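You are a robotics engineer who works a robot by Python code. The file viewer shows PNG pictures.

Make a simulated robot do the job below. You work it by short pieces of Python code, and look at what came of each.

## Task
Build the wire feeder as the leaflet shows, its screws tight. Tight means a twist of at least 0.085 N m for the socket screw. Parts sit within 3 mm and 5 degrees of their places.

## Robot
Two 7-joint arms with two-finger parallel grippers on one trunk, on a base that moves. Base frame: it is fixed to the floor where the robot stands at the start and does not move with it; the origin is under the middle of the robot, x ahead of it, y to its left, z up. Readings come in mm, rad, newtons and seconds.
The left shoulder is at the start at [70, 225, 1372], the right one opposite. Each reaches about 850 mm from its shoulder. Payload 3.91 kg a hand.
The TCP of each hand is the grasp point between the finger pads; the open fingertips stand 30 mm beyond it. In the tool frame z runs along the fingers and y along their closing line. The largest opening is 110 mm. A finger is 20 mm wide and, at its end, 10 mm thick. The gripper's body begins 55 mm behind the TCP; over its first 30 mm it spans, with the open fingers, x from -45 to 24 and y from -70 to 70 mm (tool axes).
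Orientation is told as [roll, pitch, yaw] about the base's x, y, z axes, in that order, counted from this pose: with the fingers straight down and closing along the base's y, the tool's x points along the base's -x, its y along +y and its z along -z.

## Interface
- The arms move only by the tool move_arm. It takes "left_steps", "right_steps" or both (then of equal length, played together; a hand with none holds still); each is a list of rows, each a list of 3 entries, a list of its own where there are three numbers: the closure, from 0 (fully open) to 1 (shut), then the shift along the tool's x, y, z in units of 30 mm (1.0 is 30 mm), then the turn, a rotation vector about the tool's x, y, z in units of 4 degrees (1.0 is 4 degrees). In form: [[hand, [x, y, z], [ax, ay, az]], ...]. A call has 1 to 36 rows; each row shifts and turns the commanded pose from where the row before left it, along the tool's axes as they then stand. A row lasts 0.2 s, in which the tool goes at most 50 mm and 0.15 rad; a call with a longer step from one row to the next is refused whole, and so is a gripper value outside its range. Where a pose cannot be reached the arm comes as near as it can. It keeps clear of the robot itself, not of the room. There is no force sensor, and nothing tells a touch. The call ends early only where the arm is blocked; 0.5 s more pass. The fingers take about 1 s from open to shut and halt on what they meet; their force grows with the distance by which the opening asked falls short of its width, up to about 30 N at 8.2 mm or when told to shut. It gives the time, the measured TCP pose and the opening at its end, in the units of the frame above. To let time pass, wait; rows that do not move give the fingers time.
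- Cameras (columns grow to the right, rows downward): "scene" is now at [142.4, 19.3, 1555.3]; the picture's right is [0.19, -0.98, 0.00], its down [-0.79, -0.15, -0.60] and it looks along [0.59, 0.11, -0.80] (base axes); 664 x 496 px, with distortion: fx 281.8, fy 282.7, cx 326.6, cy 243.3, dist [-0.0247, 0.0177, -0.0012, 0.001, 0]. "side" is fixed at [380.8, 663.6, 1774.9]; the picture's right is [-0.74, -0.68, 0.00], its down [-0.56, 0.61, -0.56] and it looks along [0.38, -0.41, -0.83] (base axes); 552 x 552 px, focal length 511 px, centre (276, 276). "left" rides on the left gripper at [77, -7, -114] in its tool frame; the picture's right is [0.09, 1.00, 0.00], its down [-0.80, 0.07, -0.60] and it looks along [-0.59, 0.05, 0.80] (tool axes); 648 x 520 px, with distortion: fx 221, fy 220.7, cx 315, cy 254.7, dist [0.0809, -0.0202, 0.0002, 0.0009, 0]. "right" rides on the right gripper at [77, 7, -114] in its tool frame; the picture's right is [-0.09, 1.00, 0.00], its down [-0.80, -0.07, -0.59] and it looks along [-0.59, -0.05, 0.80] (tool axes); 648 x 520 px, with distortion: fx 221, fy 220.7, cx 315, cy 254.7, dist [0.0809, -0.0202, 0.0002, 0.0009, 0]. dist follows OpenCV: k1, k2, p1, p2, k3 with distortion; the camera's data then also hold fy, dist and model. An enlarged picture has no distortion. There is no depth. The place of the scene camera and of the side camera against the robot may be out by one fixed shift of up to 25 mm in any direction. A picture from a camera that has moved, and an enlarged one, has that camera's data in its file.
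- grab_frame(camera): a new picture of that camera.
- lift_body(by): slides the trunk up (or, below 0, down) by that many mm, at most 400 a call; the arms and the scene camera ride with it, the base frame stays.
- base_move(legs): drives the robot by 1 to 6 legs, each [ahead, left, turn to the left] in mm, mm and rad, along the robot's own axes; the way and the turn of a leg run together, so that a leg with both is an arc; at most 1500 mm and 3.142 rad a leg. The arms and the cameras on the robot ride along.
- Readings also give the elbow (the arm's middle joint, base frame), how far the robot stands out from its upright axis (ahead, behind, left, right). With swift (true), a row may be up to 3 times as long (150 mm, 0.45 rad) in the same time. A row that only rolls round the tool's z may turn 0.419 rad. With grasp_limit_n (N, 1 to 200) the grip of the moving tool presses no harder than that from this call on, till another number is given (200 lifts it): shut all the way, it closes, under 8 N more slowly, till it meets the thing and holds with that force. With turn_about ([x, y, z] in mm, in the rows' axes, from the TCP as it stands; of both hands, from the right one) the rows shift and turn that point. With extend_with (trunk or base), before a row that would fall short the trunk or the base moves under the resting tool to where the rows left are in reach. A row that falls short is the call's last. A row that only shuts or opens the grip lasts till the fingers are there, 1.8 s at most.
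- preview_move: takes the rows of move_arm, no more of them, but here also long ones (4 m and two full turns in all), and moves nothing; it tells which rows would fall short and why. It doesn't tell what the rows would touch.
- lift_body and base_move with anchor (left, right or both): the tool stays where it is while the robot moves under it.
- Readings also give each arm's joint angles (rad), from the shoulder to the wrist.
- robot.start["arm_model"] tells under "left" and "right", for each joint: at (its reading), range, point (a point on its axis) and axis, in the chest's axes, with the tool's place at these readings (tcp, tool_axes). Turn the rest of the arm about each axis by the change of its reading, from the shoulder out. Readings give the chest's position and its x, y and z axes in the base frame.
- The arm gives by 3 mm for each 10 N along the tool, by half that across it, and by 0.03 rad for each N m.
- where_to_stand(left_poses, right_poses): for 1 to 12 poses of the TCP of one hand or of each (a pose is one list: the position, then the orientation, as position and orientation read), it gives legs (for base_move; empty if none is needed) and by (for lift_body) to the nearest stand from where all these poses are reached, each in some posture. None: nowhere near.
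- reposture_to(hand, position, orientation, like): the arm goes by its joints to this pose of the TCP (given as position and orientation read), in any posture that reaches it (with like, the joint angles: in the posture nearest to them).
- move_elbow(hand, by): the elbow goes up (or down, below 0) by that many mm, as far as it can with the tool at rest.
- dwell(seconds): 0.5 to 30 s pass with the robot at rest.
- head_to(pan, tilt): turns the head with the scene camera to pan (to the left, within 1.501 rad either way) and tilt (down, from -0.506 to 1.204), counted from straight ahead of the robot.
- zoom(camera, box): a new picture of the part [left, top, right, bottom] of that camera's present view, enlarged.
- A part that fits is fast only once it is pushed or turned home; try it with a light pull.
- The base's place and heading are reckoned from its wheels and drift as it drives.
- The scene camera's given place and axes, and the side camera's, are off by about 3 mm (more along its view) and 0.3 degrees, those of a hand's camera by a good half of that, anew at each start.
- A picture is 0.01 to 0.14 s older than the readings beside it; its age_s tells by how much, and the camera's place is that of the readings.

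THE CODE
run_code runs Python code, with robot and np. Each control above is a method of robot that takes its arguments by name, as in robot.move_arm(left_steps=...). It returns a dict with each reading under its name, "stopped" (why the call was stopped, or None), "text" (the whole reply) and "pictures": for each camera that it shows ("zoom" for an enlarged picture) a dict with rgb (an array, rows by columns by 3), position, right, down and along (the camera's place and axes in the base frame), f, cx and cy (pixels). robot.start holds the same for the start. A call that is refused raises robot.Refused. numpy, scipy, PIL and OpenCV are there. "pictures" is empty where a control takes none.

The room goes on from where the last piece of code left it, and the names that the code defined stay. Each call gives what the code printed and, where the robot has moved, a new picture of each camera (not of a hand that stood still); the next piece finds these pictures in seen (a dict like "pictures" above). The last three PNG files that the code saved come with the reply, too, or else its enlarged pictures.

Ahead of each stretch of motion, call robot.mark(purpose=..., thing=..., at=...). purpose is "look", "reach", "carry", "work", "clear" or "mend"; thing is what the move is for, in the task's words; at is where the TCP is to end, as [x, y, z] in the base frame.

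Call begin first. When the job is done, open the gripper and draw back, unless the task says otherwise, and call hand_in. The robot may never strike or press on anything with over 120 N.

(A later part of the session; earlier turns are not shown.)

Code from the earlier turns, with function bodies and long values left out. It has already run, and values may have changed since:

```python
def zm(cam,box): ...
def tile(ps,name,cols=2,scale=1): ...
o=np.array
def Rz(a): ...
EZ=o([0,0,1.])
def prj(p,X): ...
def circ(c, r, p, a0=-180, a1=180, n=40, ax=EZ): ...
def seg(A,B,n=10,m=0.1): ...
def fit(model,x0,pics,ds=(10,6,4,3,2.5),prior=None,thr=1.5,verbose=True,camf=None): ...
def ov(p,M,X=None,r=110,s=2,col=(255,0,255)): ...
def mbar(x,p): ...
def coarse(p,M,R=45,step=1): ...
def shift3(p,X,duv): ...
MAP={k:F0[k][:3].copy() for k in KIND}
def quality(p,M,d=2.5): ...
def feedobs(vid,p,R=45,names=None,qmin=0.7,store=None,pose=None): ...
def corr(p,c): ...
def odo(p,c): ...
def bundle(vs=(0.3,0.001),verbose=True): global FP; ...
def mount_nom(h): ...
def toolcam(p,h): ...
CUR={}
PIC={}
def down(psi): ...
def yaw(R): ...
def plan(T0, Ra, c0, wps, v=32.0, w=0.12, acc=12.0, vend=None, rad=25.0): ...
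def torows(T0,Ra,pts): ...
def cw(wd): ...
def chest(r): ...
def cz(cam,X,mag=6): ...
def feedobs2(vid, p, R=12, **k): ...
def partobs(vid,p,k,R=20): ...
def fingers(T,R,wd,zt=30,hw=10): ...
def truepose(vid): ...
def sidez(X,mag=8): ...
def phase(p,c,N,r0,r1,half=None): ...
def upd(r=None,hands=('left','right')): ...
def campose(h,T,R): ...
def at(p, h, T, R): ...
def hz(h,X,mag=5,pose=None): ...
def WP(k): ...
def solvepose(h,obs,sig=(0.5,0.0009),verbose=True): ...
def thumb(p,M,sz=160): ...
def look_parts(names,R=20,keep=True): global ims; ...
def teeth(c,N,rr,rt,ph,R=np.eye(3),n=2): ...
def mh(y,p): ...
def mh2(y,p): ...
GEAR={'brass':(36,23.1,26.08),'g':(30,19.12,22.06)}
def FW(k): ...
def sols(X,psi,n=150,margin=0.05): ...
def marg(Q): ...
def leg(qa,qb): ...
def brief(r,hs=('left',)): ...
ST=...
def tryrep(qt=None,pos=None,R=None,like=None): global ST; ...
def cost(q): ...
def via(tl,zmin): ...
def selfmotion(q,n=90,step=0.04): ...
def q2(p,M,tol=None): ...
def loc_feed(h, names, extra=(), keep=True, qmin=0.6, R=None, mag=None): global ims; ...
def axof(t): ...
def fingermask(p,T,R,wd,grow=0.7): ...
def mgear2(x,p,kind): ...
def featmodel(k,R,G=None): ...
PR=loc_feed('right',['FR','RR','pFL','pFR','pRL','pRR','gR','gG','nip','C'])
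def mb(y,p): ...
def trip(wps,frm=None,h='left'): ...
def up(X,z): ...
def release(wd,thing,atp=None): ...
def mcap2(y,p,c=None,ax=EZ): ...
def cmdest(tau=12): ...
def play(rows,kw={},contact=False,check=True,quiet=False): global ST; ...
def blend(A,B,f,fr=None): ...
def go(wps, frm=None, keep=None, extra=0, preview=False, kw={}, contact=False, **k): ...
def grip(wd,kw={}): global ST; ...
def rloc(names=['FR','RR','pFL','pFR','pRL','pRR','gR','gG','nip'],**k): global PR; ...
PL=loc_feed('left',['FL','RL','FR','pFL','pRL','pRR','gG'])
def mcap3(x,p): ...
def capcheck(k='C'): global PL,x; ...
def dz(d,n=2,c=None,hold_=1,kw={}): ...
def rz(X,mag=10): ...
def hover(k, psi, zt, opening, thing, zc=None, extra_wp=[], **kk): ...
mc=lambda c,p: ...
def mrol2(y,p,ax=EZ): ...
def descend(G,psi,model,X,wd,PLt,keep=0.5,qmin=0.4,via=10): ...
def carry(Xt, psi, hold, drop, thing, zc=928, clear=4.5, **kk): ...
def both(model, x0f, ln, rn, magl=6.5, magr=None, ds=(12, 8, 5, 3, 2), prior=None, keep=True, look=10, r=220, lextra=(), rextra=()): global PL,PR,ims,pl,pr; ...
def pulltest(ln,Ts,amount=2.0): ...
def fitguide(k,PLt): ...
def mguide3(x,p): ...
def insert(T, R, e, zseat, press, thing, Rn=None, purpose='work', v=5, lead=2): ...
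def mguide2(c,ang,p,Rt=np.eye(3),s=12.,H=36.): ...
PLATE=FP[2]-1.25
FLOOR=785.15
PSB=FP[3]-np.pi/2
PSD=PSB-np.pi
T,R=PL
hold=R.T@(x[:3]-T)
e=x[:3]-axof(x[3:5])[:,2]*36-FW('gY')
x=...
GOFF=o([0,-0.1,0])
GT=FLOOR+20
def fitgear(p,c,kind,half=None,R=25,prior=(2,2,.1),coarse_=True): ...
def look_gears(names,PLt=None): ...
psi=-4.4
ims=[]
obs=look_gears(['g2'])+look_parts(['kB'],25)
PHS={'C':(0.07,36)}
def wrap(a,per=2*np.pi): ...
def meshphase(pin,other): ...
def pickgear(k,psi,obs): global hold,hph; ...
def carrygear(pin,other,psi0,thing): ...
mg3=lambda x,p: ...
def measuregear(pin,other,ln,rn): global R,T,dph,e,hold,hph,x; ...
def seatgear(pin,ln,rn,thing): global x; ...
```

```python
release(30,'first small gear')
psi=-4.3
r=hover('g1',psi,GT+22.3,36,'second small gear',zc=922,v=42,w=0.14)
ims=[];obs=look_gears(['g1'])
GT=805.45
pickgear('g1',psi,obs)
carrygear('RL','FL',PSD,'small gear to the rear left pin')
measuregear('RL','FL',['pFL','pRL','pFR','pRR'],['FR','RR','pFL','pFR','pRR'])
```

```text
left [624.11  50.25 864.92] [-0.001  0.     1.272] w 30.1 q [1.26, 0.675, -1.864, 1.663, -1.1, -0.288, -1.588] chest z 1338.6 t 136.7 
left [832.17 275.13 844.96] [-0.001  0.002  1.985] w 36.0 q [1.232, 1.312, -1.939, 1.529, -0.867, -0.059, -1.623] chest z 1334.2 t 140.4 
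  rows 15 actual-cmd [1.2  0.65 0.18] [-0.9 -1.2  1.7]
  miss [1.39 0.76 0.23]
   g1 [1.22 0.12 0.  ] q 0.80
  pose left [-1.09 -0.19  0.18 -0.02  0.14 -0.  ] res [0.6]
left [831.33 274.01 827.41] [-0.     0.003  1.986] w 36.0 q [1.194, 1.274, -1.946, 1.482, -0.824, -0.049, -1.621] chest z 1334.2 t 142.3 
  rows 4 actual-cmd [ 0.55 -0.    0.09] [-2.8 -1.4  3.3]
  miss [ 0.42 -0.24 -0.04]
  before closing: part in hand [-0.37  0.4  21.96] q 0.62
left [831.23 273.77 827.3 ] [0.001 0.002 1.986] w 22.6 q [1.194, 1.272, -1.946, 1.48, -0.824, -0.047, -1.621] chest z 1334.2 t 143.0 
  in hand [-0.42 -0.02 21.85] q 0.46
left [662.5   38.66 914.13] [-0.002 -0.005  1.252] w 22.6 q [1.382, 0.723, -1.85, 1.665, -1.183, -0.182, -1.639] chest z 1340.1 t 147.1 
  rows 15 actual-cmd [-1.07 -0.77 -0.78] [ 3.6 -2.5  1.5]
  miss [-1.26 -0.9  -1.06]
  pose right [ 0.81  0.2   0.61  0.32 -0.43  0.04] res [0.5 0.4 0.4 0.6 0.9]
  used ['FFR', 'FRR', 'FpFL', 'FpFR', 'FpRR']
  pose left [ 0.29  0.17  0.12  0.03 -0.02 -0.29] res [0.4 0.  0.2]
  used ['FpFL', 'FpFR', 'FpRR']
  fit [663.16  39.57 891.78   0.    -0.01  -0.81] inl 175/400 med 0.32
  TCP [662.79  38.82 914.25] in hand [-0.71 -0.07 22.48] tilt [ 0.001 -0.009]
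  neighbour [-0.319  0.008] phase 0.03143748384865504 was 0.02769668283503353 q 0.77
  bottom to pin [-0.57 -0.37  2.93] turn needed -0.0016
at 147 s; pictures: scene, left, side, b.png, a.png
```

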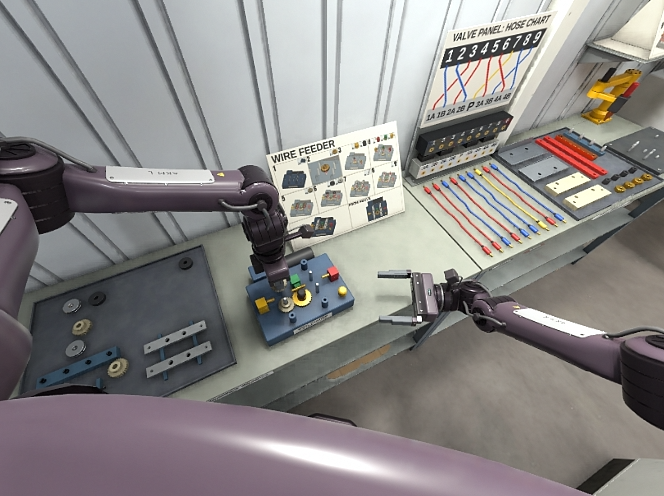

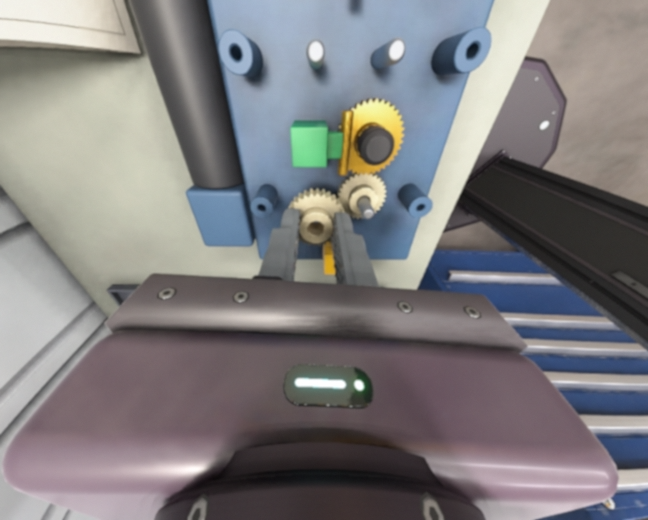

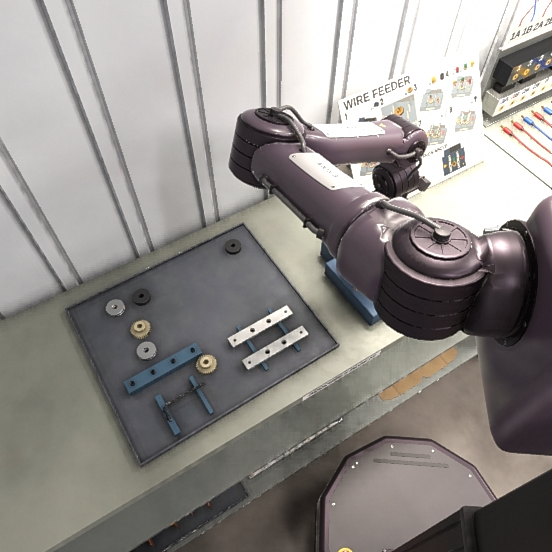

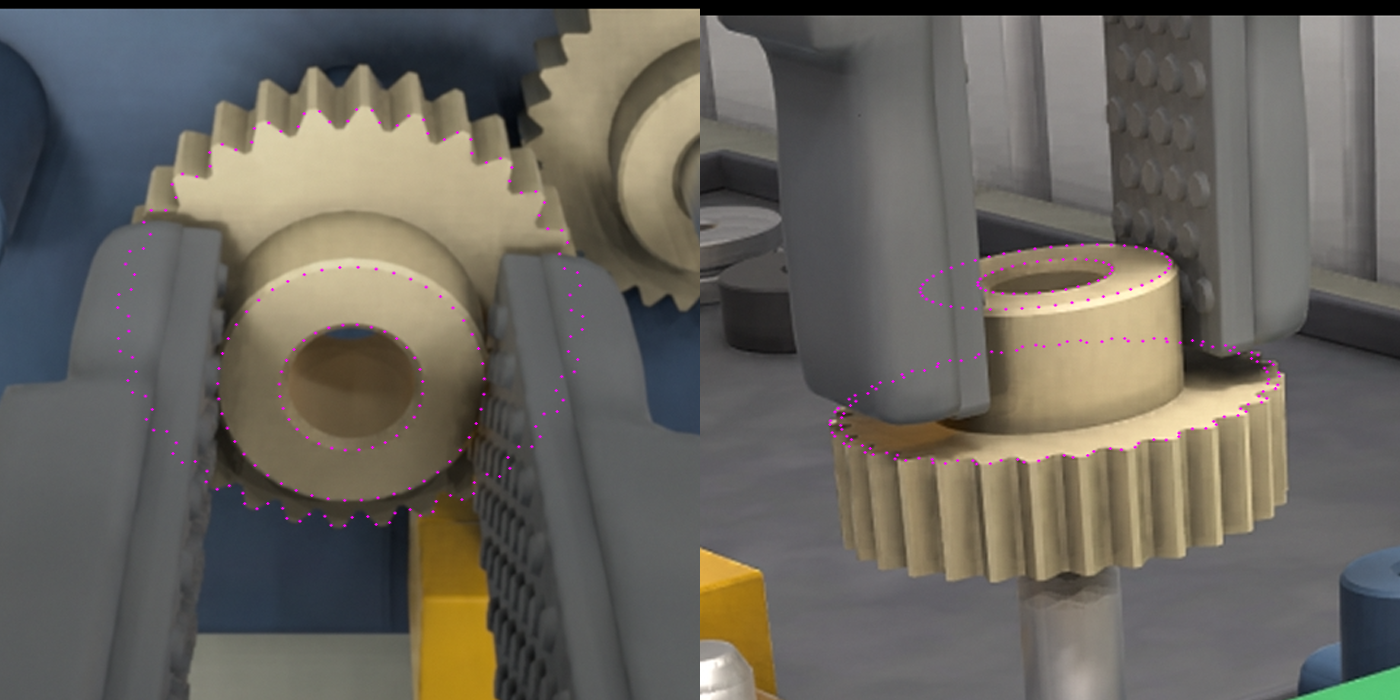

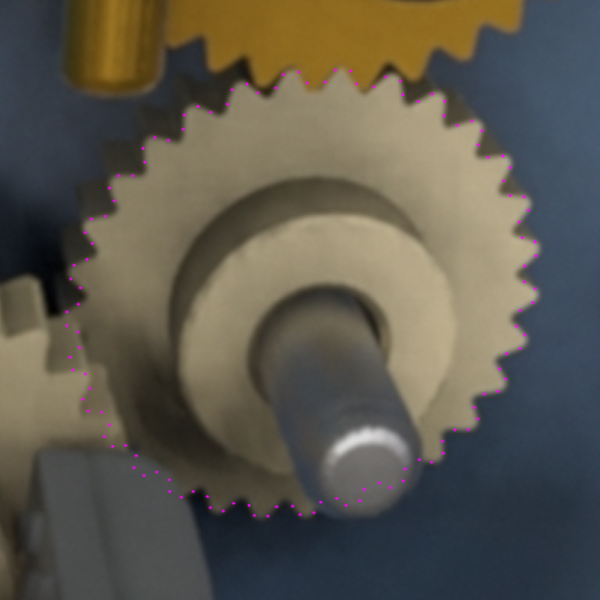

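```python
h=seatgear('RL',['pFL','pRL','pFR','pRR'],['FR','RR','pFL','pFR','pRR'],'small gear down the rear left pin')
assert h<0.6
release(30,'second small gear')
psi=-3.39
r=hover('g3',psi,GT+22,35,'third small gear',zc=922,v=42,w=0.14)
ims=[];obs=look_gears(['g3'])+look_parts(['scr4','scr3'],20);tile(ims+[hz('left',MAP['g3'],2.2)],'a.png',2)
```

```text
left [664.5   39.23 867.97] [-0.001 -0.001  1.249] w 22.6 q [1.299, 0.679, -1.883, 1.559, -1.082, -0.209, -1.705] chest z 1340.2 t 149.0 
  rows 9 actual-cmd [ 0.64 -0.29  1.03] [-0.5  0.   0.3]
  miss [1.14 0.03 1.52]
  pose right [ 0.85  0.1   0.57  0.35 -0.4  -0.14] res [0.5 0.3 0.6 0.4 0.9]
  used ['FFR', 'FRR', 'FpFL', 'FpFR', 'FpRR']
  pose left [-0.63  0.54 -0.3   0.14  0.26  0.58] res [0.7 0.9 0.5 0.9]
  used ['FpFL', 'FpRL', 'FpFR', 'FpRR']
  fit [664.16  40.47 845.14  -0.    -0.    -0.81] inl 102/400 med 0.28
  TCP [663.87  39.76 867.67] in hand [-0.73 -0.04 22.53] tilt [-0.004 -0.005]
bottom over plate -0.03 off [0.25 0.52] press 0.74
left [664.03  40.11 866.64] [ 0.001 -0.003  1.25 ] w 29.8 q [1.297, 0.679, -1.885, 1.557, -1.08, -0.209, -1.707] chest z 1340.1 t 150.0 
left [771.66 447.93 844.11] [-0.002 -0.003  2.893] w 34.7 q [1.077, 1.74, -2.035, 1.749, -0.618, -0.066, -0.972] chest z 1335.1 t 155.1 
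  rows 20 actual-cmd [-0.18  0.41 -0.56] [ 2.1  2.2 -0.4]
  miss [-0.21  0.47 -0.63]
   g3 [0.05 0.21 0.  ] q 0.78
   scr4 [-0.13  0.15  0.  ] q 0.82
   scr3 [-0.06  0.18  0.  ] q 0.75
at 155 s; pictures: scene, left, side, b.png, a.png
```

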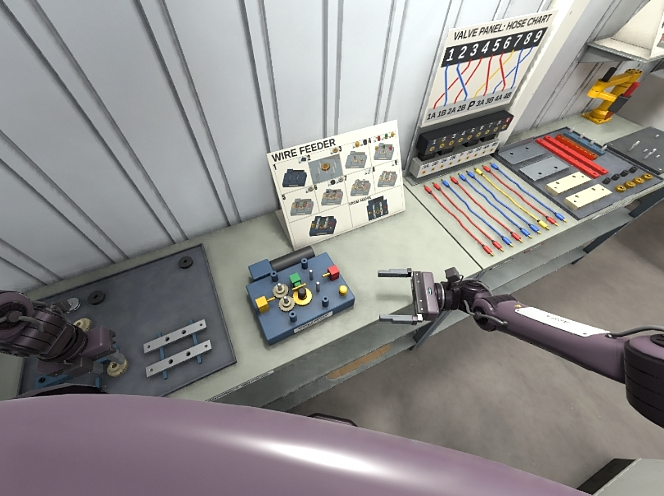

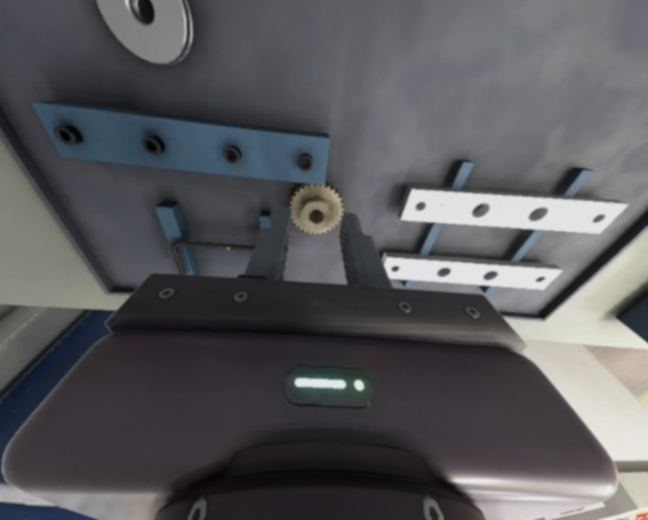

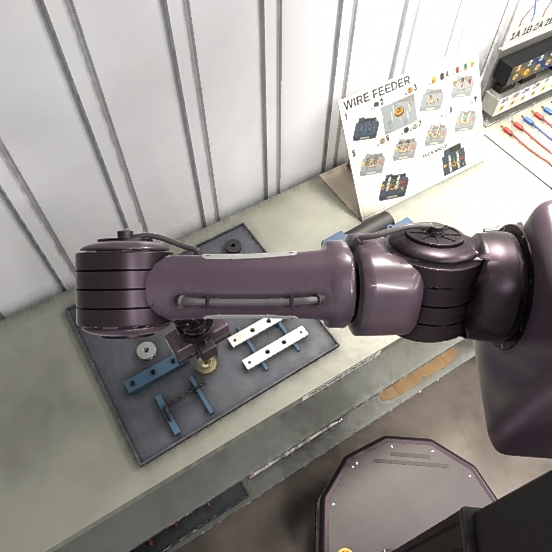

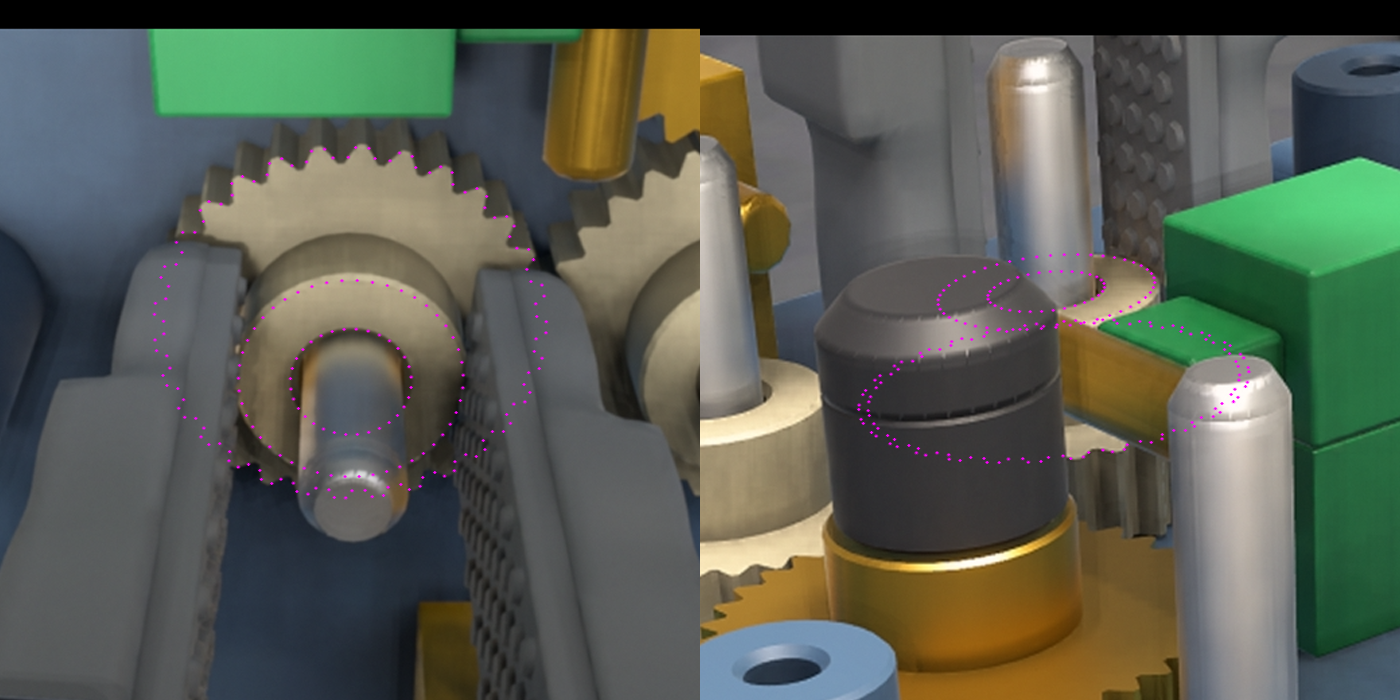

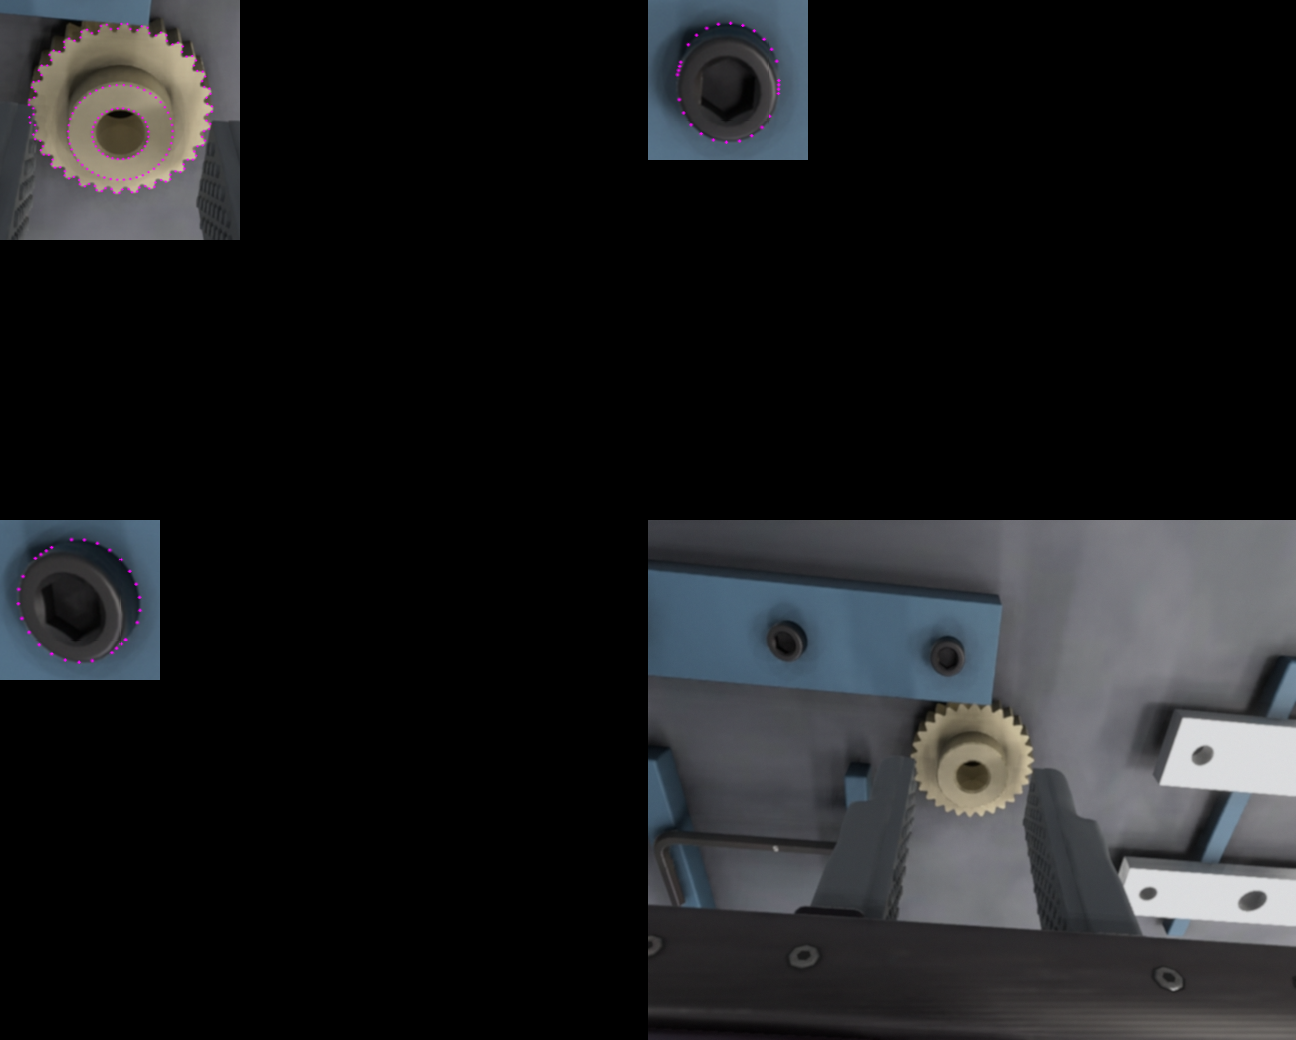

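```python
PLt=solvepose('left',obs)
KEEP={'barA':hz('left',MAP['barA'],2.6,PLt),'barB':hz('left',MAP['barB'],3.2,PLt),'scr4':hz('left',MAP['scr4'],10,PLt),'key':hz('left',o([752,527,800.]),5,PLt)}
for k in('barA','barB'):
    y=fit(lambda y,p:mbar(np.r_[y[:2],801.6,y[2],y[3],y[4],6,y[5:9]],p),[*MAP[k][:2],1.325,75,12,20.5,64,5.5,3.4],[KEEP[k]],ds=(6,4,3,2));print(k,y[:2]-MAP[k][:2])
pickgear('g3',psi,obs)
carrygear('FR','C',PSB,'small gear to the front right pin')
measuregear('FR','C',['pFL','pRL','pFR','pRR'],['RR','FL','pFL','pFR','pRR','pRL'])
```

```text
pose left [ 0.08 -0.19  0.1  -0.04  0.05  0.02] res [0.6 0.6 0.2]
  fit [750.13 309.71   1.32  74.63  12.02  20.37  63.63   5.52   3.39] inl 85/98 med 0.16
barA [0.559 0.5  ]
  fit [692.21 324.48   1.32  74.54  12.02  20.4   63.66   5.47   3.34] inl 83/98 med 0.10
barB [0.824 0.51 ]
  pose left [ 0.08 -0.19  0.1  -0.04  0.05  0.02] res [0.6 0.6 0.2]
left [773.44 447.23 828.37] [-0.002 -0.004  2.892] w 34.7 q [1.056, 1.686, -2.065, 1.703, -0.565, -0.056, -0.956] chest z 1335.1 t 156.2 
  rows 4 actual-cmd [ 1.18 -0.1   0.52] [ 3.2  3.8 -1.4]
  miss [ 1.49 -0.26  0.92]
  before closing: part in hand [-0.74  0.16 22.92] q 0.68
left [771.7  447.03 828.79] [0.004 0.002 2.891] w 22.7 q [1.054, 1.691, -2.066, 1.709, -0.553, -0.058, -0.958] chest z 1335.1 t 157.0 
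  in hand [-0.77 -0.01 23.34] q 0.56
left [603.99 -37.08 915.32] [ 0.001  0.004 -1.902] w 22.7 q [1.368, 0.436, -1.801, 1.491, -1.241, -0.162, 1.613] chest z 1335.9 t 162.4 
  rows 21 actual-cmd [ 0.38  0.36 -0.98] [ 3.2 -2.   2.6]
  miss [ 0.49  0.33 -1.36]
  pose right [-0.23 -0.07 -0.42 -0.32  0.37  0.22] res [0.7 0.7 0.2 0.2 0.3]
  used ['FRR', 'FFL', 'FpFL', 'FpFR', 'FpRR']
  pose left [-0.13 -0.23 -0.21 -0.09 -0.1  -0.04] res [0.4 0.1 0.6 0.3]
  used ['FpFL', 'FpRL', 'FpFR', 'FpRR']
  fit [603.7  -37.76 892.23   0.     0.    -4.79] inl 182/400 med 0.32
  TCP [603.86 -37.31 915.11] in hand [-0.58 -0.03 22.88] tilt [0.003 0.001]
  neighbour [0.011 0.528] phase 0.07136493755252236 was 0.07231716065867412 q 0.79
  bottom to pin [0.43 0.43 3.38] turn needed -0.0002
at 162 s; pictures: scene, left, side, b.png, a.png
```

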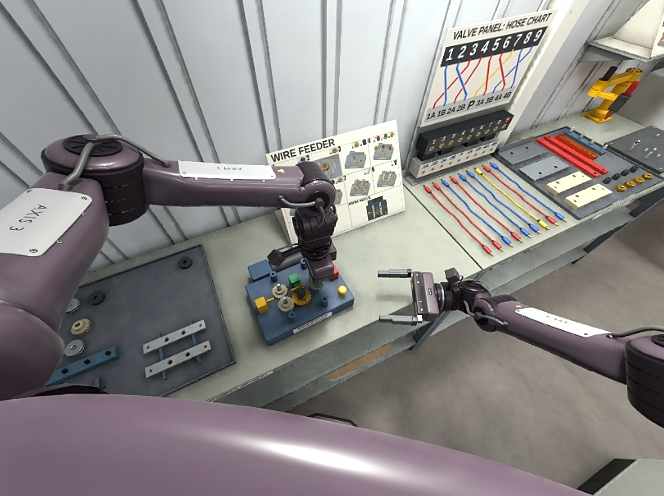

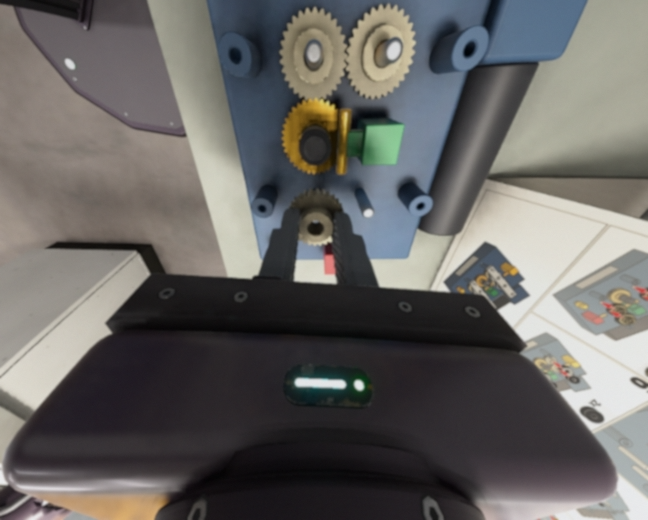

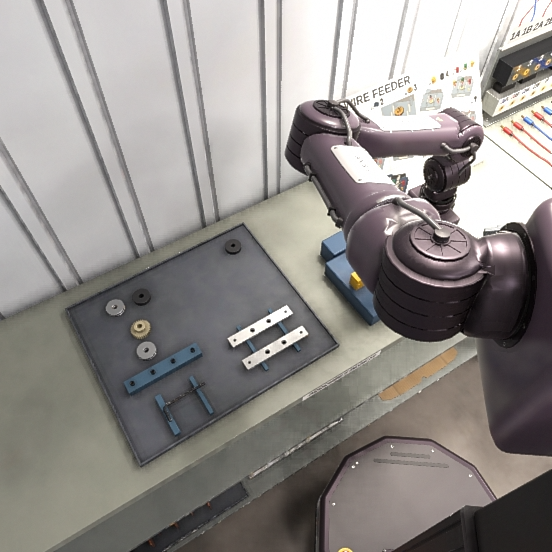

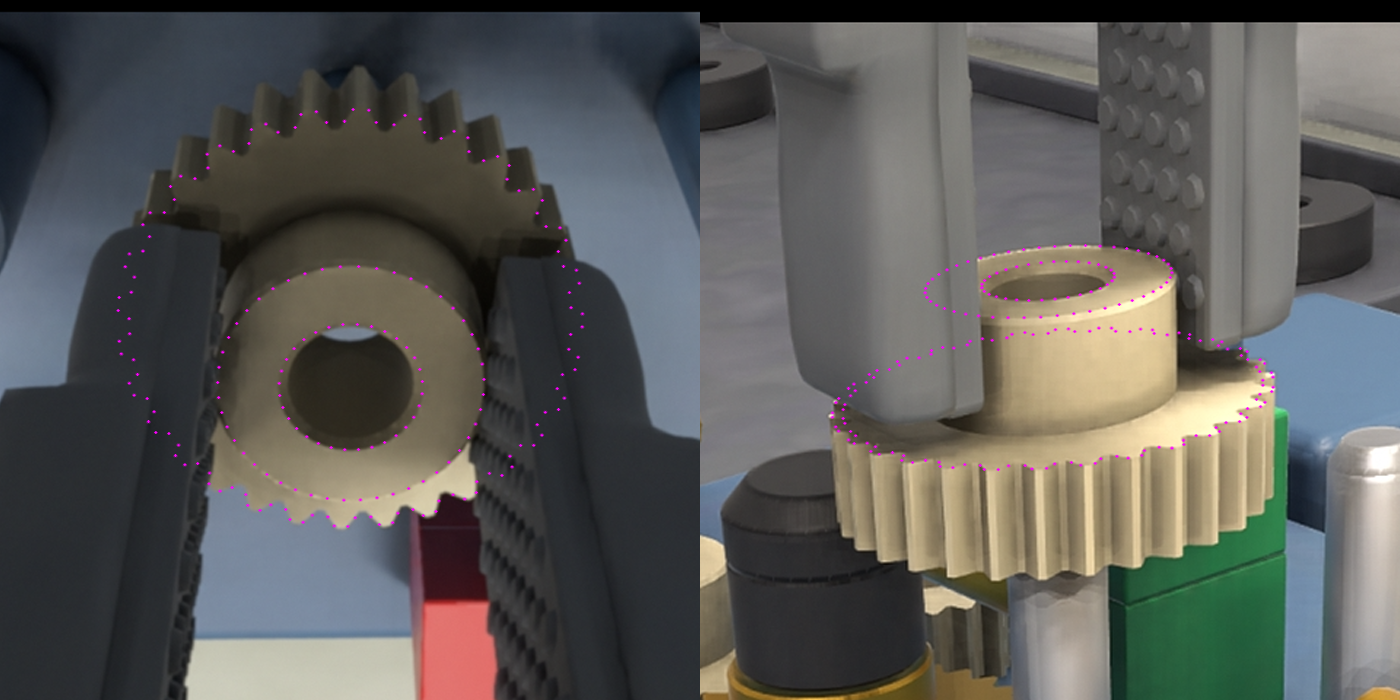

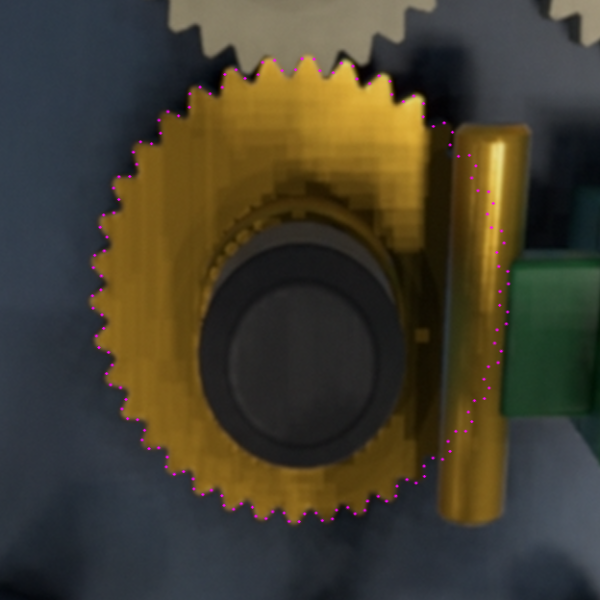

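```python
h=seatgear('FR',['pFL','pRL','pFR','pRR'],['RR','FL','pFL','pFR','pRR'],'small gear down the front right pin')
assert h<0.6
tile([hz('right',FW('FR')-EZ*25,6,PR)],'c.png',1)
release(30,'third small gear')
psi=-1.1
r=hover('g4',psi,GT+22,35,'fourth small gear',zc=922,v=42,w=0.14)
ims=[];obs=look_gears(['g4'])+look_parts(['sB','kA'],20)
pickgear('g4',psi,obs)
carrygear('RR','FR',PSB,'small gear to the rear right pin')
measuregear('RR','FR',['pFL','pRL','pFR','pRR'],['FR','FL','pFL','pFR','pRR'])
```

```text
left [603.55 -36.77 867.78] [ 0.002  0.003 -1.902] w 22.7 q [1.286, 0.396, -1.838, 1.382, -1.152, -0.195, 1.545] chest z 1336.1 t 164.3 
  rows 9 actual-cmd [0.38 1.2  0.14] [ 0.3 -1.7  1.7]
  miss [0.12 0.98 0.93]
  pose right [-0.02 -0.13 -0.47 -0.18  0.5  -0.33] res [0.1 0.5 0.2 0.4 0.4]
  used ['FRR', 'FFL', 'FpFL', 'FpFR', 'FpRR']
  pose left [ 0.07 -0.32  0.31 -0.07 -0.2   0.02] res [0.3 0.1 0.3 0.5]
  used ['FpFL', 'FpRL', 'FpFR', 'FpRR']
  fit [603.47 -37.58 845.21  -0.     0.    -4.78] inl 158/400 med 0.32
  TCP [603.62 -37.09 868.09] in hand [-0.58 -0.04 22.87] tilt [-0.     0.001]
bottom over plate 0.04 off [0.23 0.56] press 0.44
left [602.97 -36.63 866.06] [ 0.001  0.006 -1.903] w 29.9 q [1.283, 0.394, -1.84, 1.377, -1.15, -0.194, 1.541] chest z 1335.8 t 165.1 
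left [936.92 486.95 845.4 ] [ 0.002  0.003 -1.103] w 34.9 q [1.133, 1.426, -2.059, 1.011, -0.703, 0.377, 1.141] chest z 1334.4 t 170.7 
  rows 22 actual-cmd [ 0.06 -0.88  0.49] [ 2.9 -0.1 -3. ]
  miss [ 0.18 -1.07  0.67]
   g4 [ 0.26 -0.77  0.  ] q 0.75
   sB [-0.07 -0.94  0.  ] q 0.93
   kA [ 0.12 -0.92  0.  ] q 0.36
  pose left [-0.06  0.67 -0.4   0.1  -0.11 -0.37] res [0.9 1.3]
left [937.58 487.98 827.64] [ 0.002 -0.004 -1.094] w 34.9 q [1.061, 1.381, -2.063, 0.962, -0.625, 0.412, 1.194] chest z 1334.4 t 171.9 
  rows 4 actual-cmd [ 0.68 -0.26  0.22] [-0.9 -3.1  4.2]
  miss [ 0.73 -0.11  0.19]
  before closing: part in hand [-0.31 -0.19 22.19] q 0.65
left [937.86 488.09 827.16] [ 0.    -0.004 -1.094] w 22.8 q [1.059, 1.377, -2.063, 0.958, -0.625, 0.415, 1.196] chest z 1334.4 t 172.6 
  in hand [-0.35 -0.04 21.71] q 0.48
left [643.75 -46.35 914.39] [ 0.002  0.    -1.878] w 22.8 q [1.389, 0.449, -1.812, 1.381, -1.222, -0.106, 1.52] chest z 1333.8 t 178.1 
  rows 23 actual-cmd [ 0.33  0.87 -0.54] [-0.2 -1.6  4.4]
  miss [ 0.46  0.93 -0.67]
  pose right [0.05 0.88 0.25 0.19 0.19 0.35] res [0.3 0.6 0.5 0.4 0.8]
  used ['FFR', 'FFL', 'FpFL', 'FpFR', 'FpRR']
  pose left [ 0.6  -0.41 -0.63 -0.1  -0.22  0.05] res [0.2 0.2 0.5 0.2]
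  used ['FpFL', 'FpRL', 'FpFR', 'FpRR']
  fit [644.27 -47.   892.21   0.01  -0.    -0.81] inl 155/400 med 0.29
  TCP [644.35 -46.76 913.76] in hand [-0.26 -0.05 21.55] tilt [ 0.008 -0.003]
  neighbour [0.12  0.554] phase 0.03110775354264185 was 0.032218583770980094 q 0.78
  bottom to pin [1.19 0.77 3.36] turn needed -0.0045
at 178 s; pictures: scene, left, side, c.png, b.png, a.png
```

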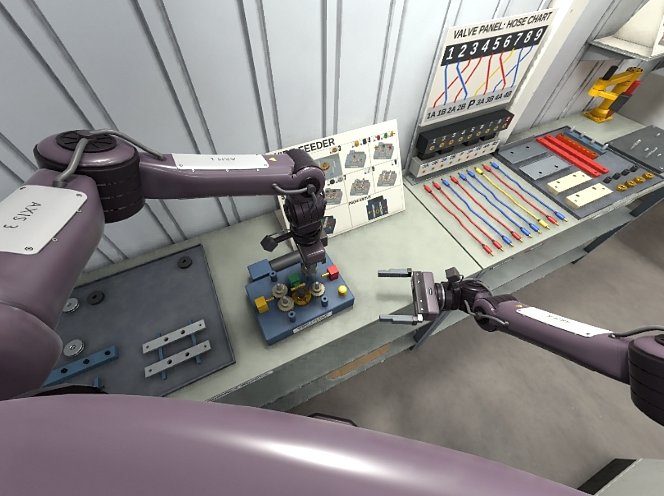

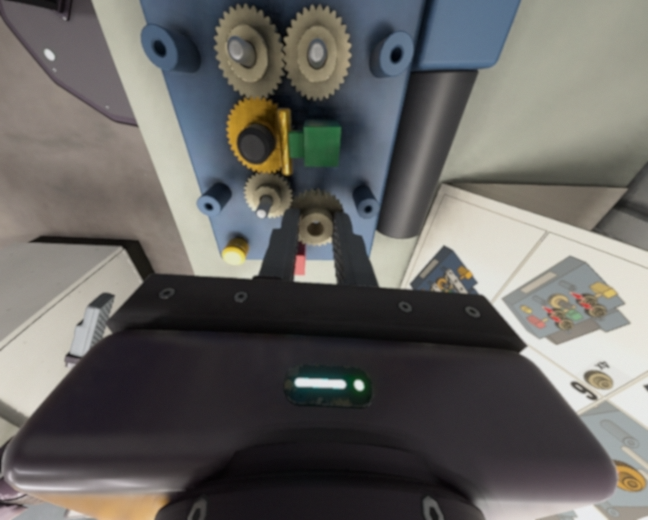

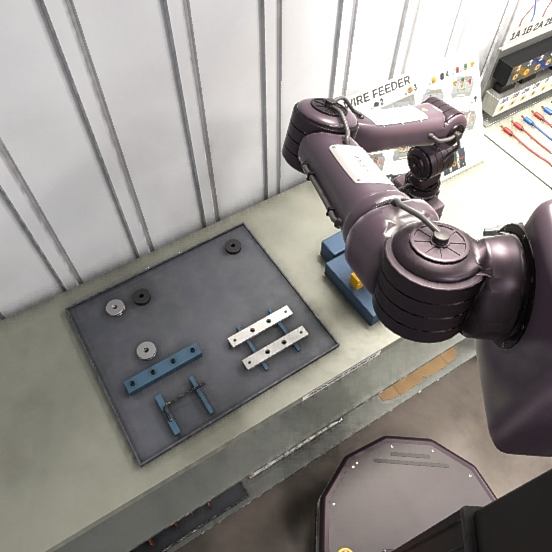

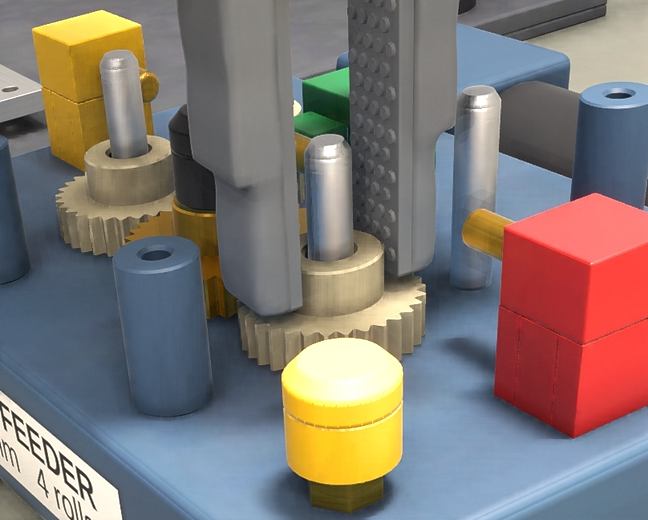

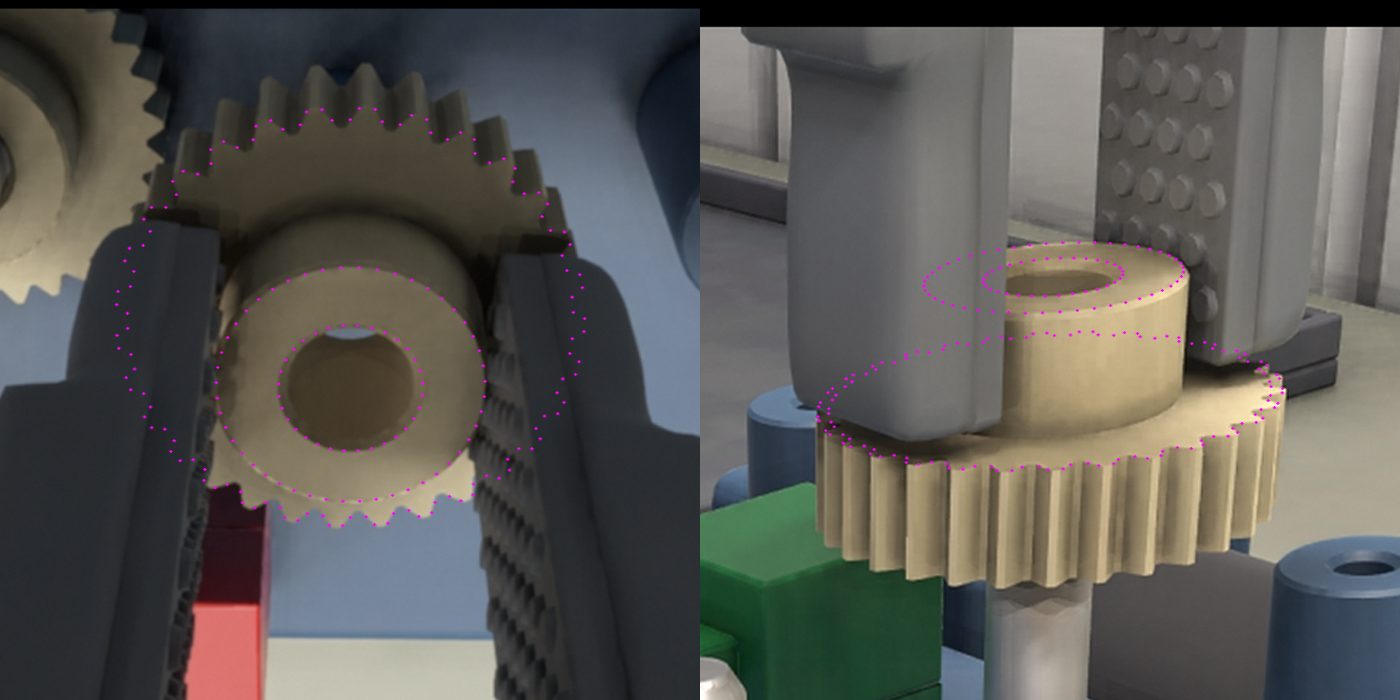

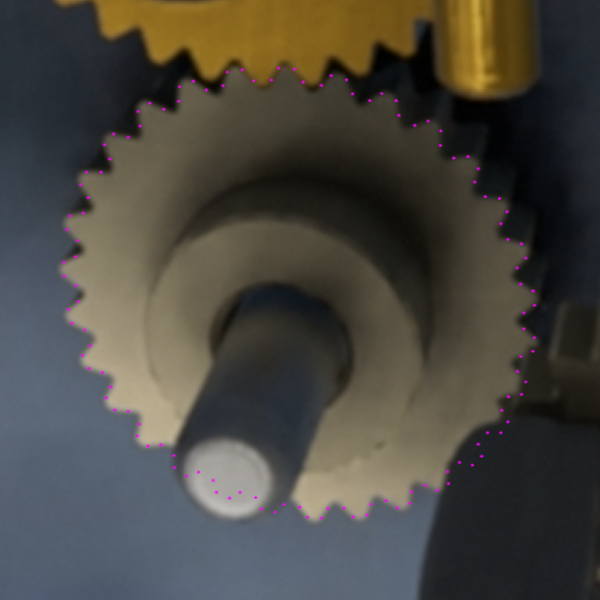

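```python
import inspect
h=seatgear('RR',['pFL','pRL','pFR','pRR'],['FR','FL','pFL','pFR','pRR'],'small gear down the rear right pin')
```

```text
left [642.73 -48.03 867.45] [ 0.001  0.002 -1.887] w 22.8 q [1.309, 0.393, -1.861, 1.262, -1.126, -0.12, 1.459] chest z 1336.4 t 180.0 
  rows 9 actual-cmd [ 0.15 -0.12  1.24] [ 1.8 -0.6 -1.3]
  miss [-0.43 -0.49  1.93]
  pose right [-0.02  0.94  0.45  0.35  0.01  0.43] res [0.5 0.3 0.6 0.3 0.7]
  used ['FFR', 'FFL', 'FpFL', 'FpFR', 'FpRR']
  pose left [ 0.2   0.78 -0.68 -0.02 -0.17 -0.23] res [0.6 0.1]
  used ['FpFR', 'FpRR']
  fit [642.85 -47.45 845.15  -0.     0.    -0.82] inl 103/400 med 0.35
  TCP [642.93 -47.25 866.77] in hand [-0.27 -0.03 21.62] tilt [-0.001  0.004]
bottom over plate -0.02 off [-0.3   0.15] press 0.56
at 180 s; pictures: scene, left, side, b.png
```

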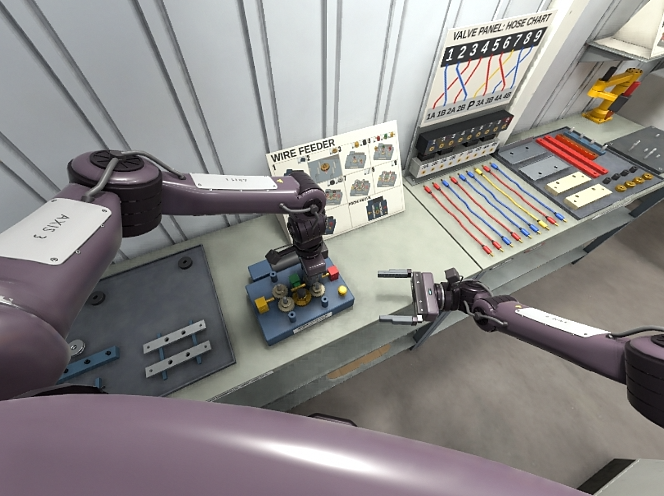

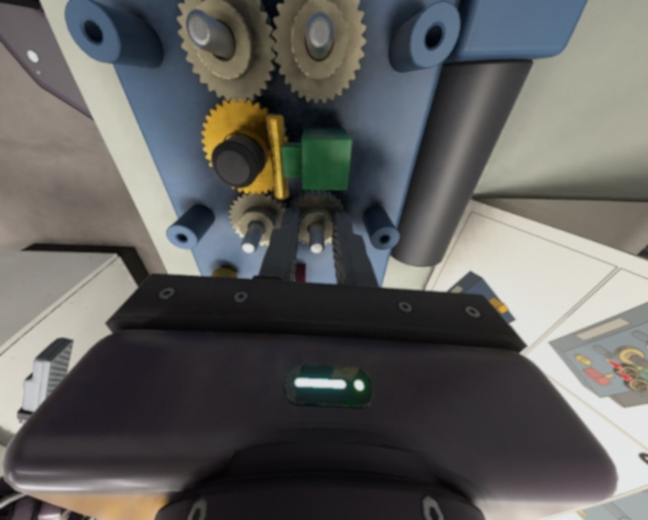

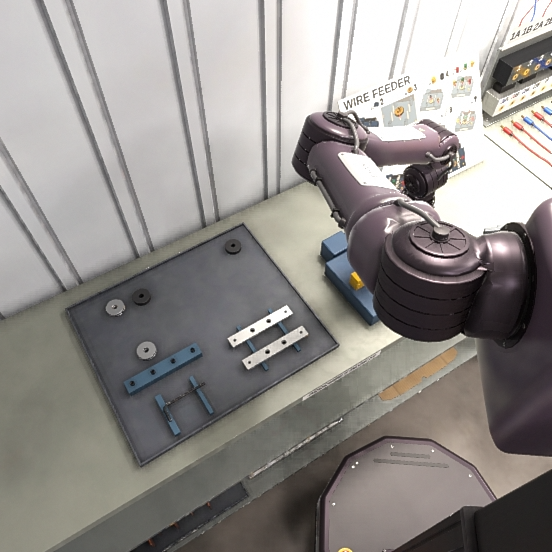

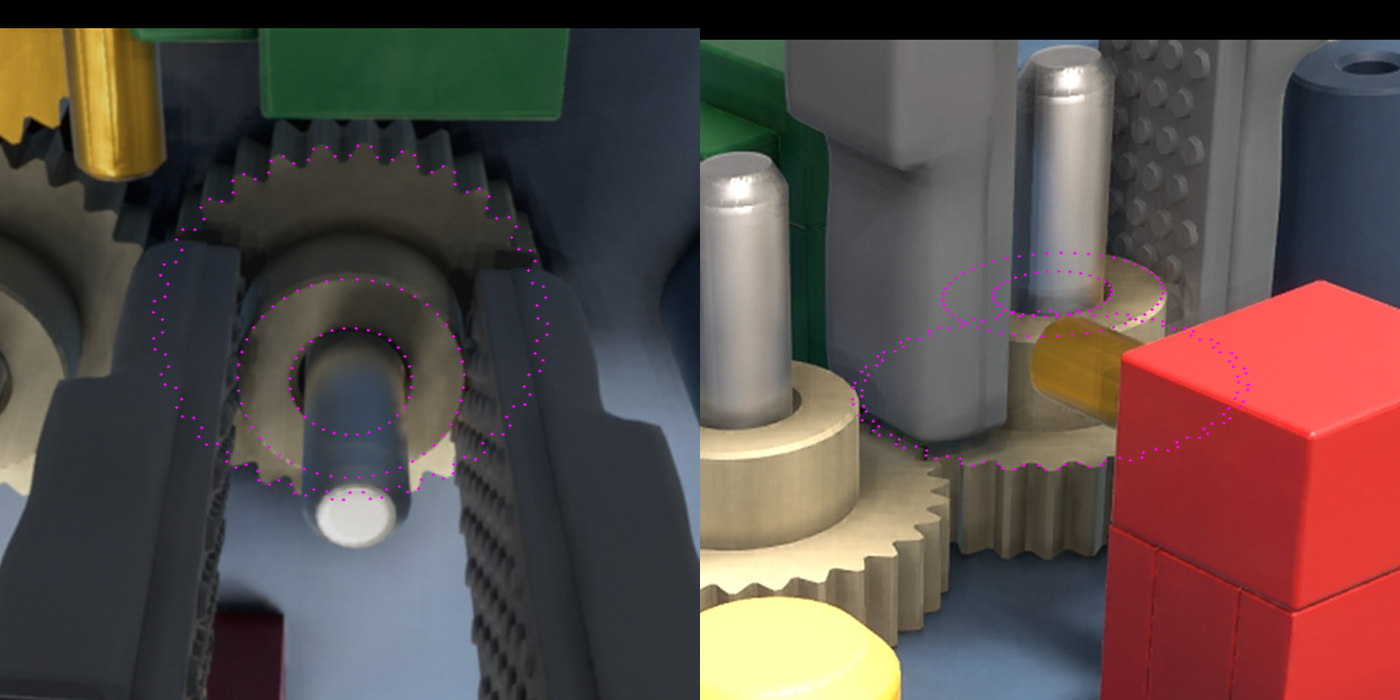

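```python
import os,glob
print(sorted(glob.glob('*.png'),key=os.path.getmtime)[-60:])
z=zm('scene',[315,125,415,235]);tile([z],'a.png',1,scale=1.6)
T,R=cmdest()
for k,psi in [('sB',-3.37),('sB',-1.8),('sA',-0.3),('sA',-3.37),('kA',-0.3),('kA',-3.37),('kB',-0.3),('kB',-3.37)]:
    G=up(MAP[k],797.3+20);print(k,psi);trip([(up(T,930),None),(up(G,900),down(psi)),(G,None)])
```

```text
['c.png', 'a.png', 'b.png']
sB -3.37
every row is in reach
sB -1.8
every row is in reach
sA -0.3
left hand would fall short: row 3 (row 3: the arm is stretched; short by 17.0 mm and 0.0 rad; the last pose is in reach with the trunk moved by -150.0 mm; with extend_with the robot looks for a place from which the rows are in reach)
sA -3.37
left hand would fall short: row 3 (row 3: the arm is stretched; short by 17.0 mm and 0.0 rad; the last pose is in reach with the trunk moved by -150.0 mm; with extend_with the robot looks for a place from which the rows are in reach)
kA -0.3
every row is in reach
kA -3.37
every row is in reach
kB -0.3
every row is in reach
kB -3.37
every row is in reach
at 180 s; pictures: scene, side, a.png
```

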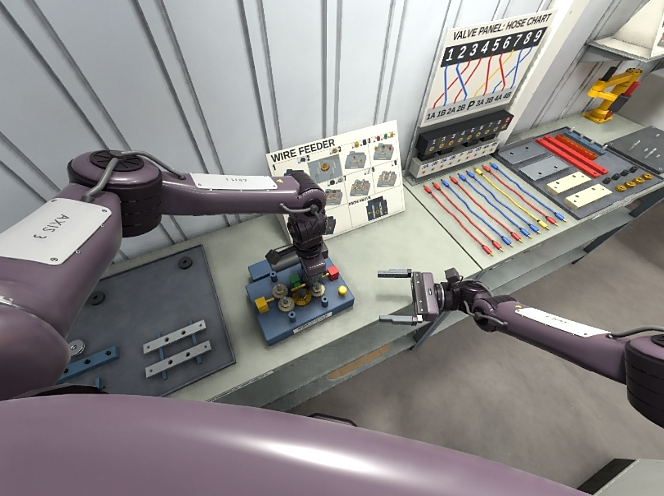

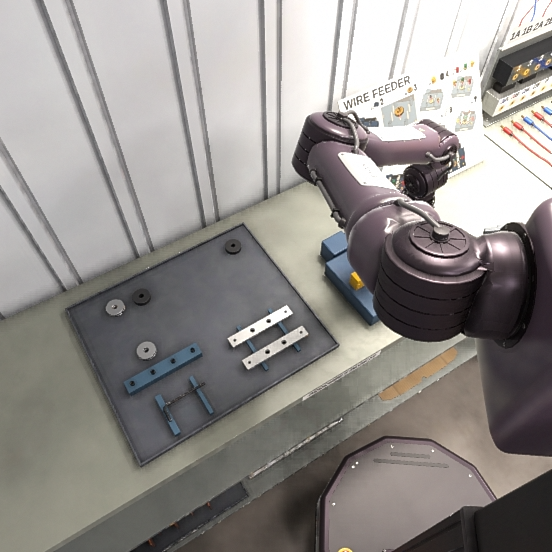

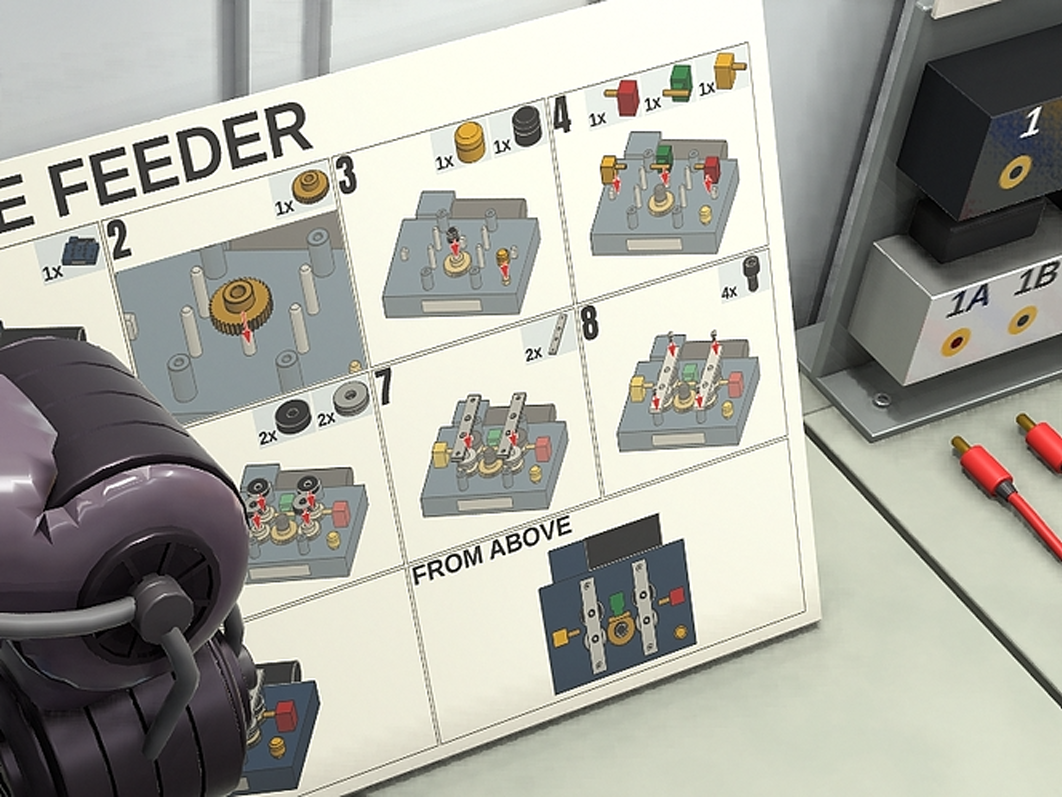

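```python
ub=o([0.9597,-0.281,0]);vb=o([0.281,0.9597,0])
ps=[sidez(up(MAP[k],790)+ub*40,5) for k in('kB','kA')]
out=[]
for p,k in zip(ps,('kB','kA')):
    c=up(MAP[k],782);u0=c@ub
    M=np.vstack([seg(c+ub*(u-u0)-vb*120,c+ub*(u-u0)+vb*120,25,0) for u in(900,925,940)]+[circ(up(MAP[k],797.3),19.4,p)])
    out.append(ov(p,M,X=c+ub*40,r=270,s=1.3))
tile(out,'a.png')
```

```text
at 180 s; pictures: a.png
```

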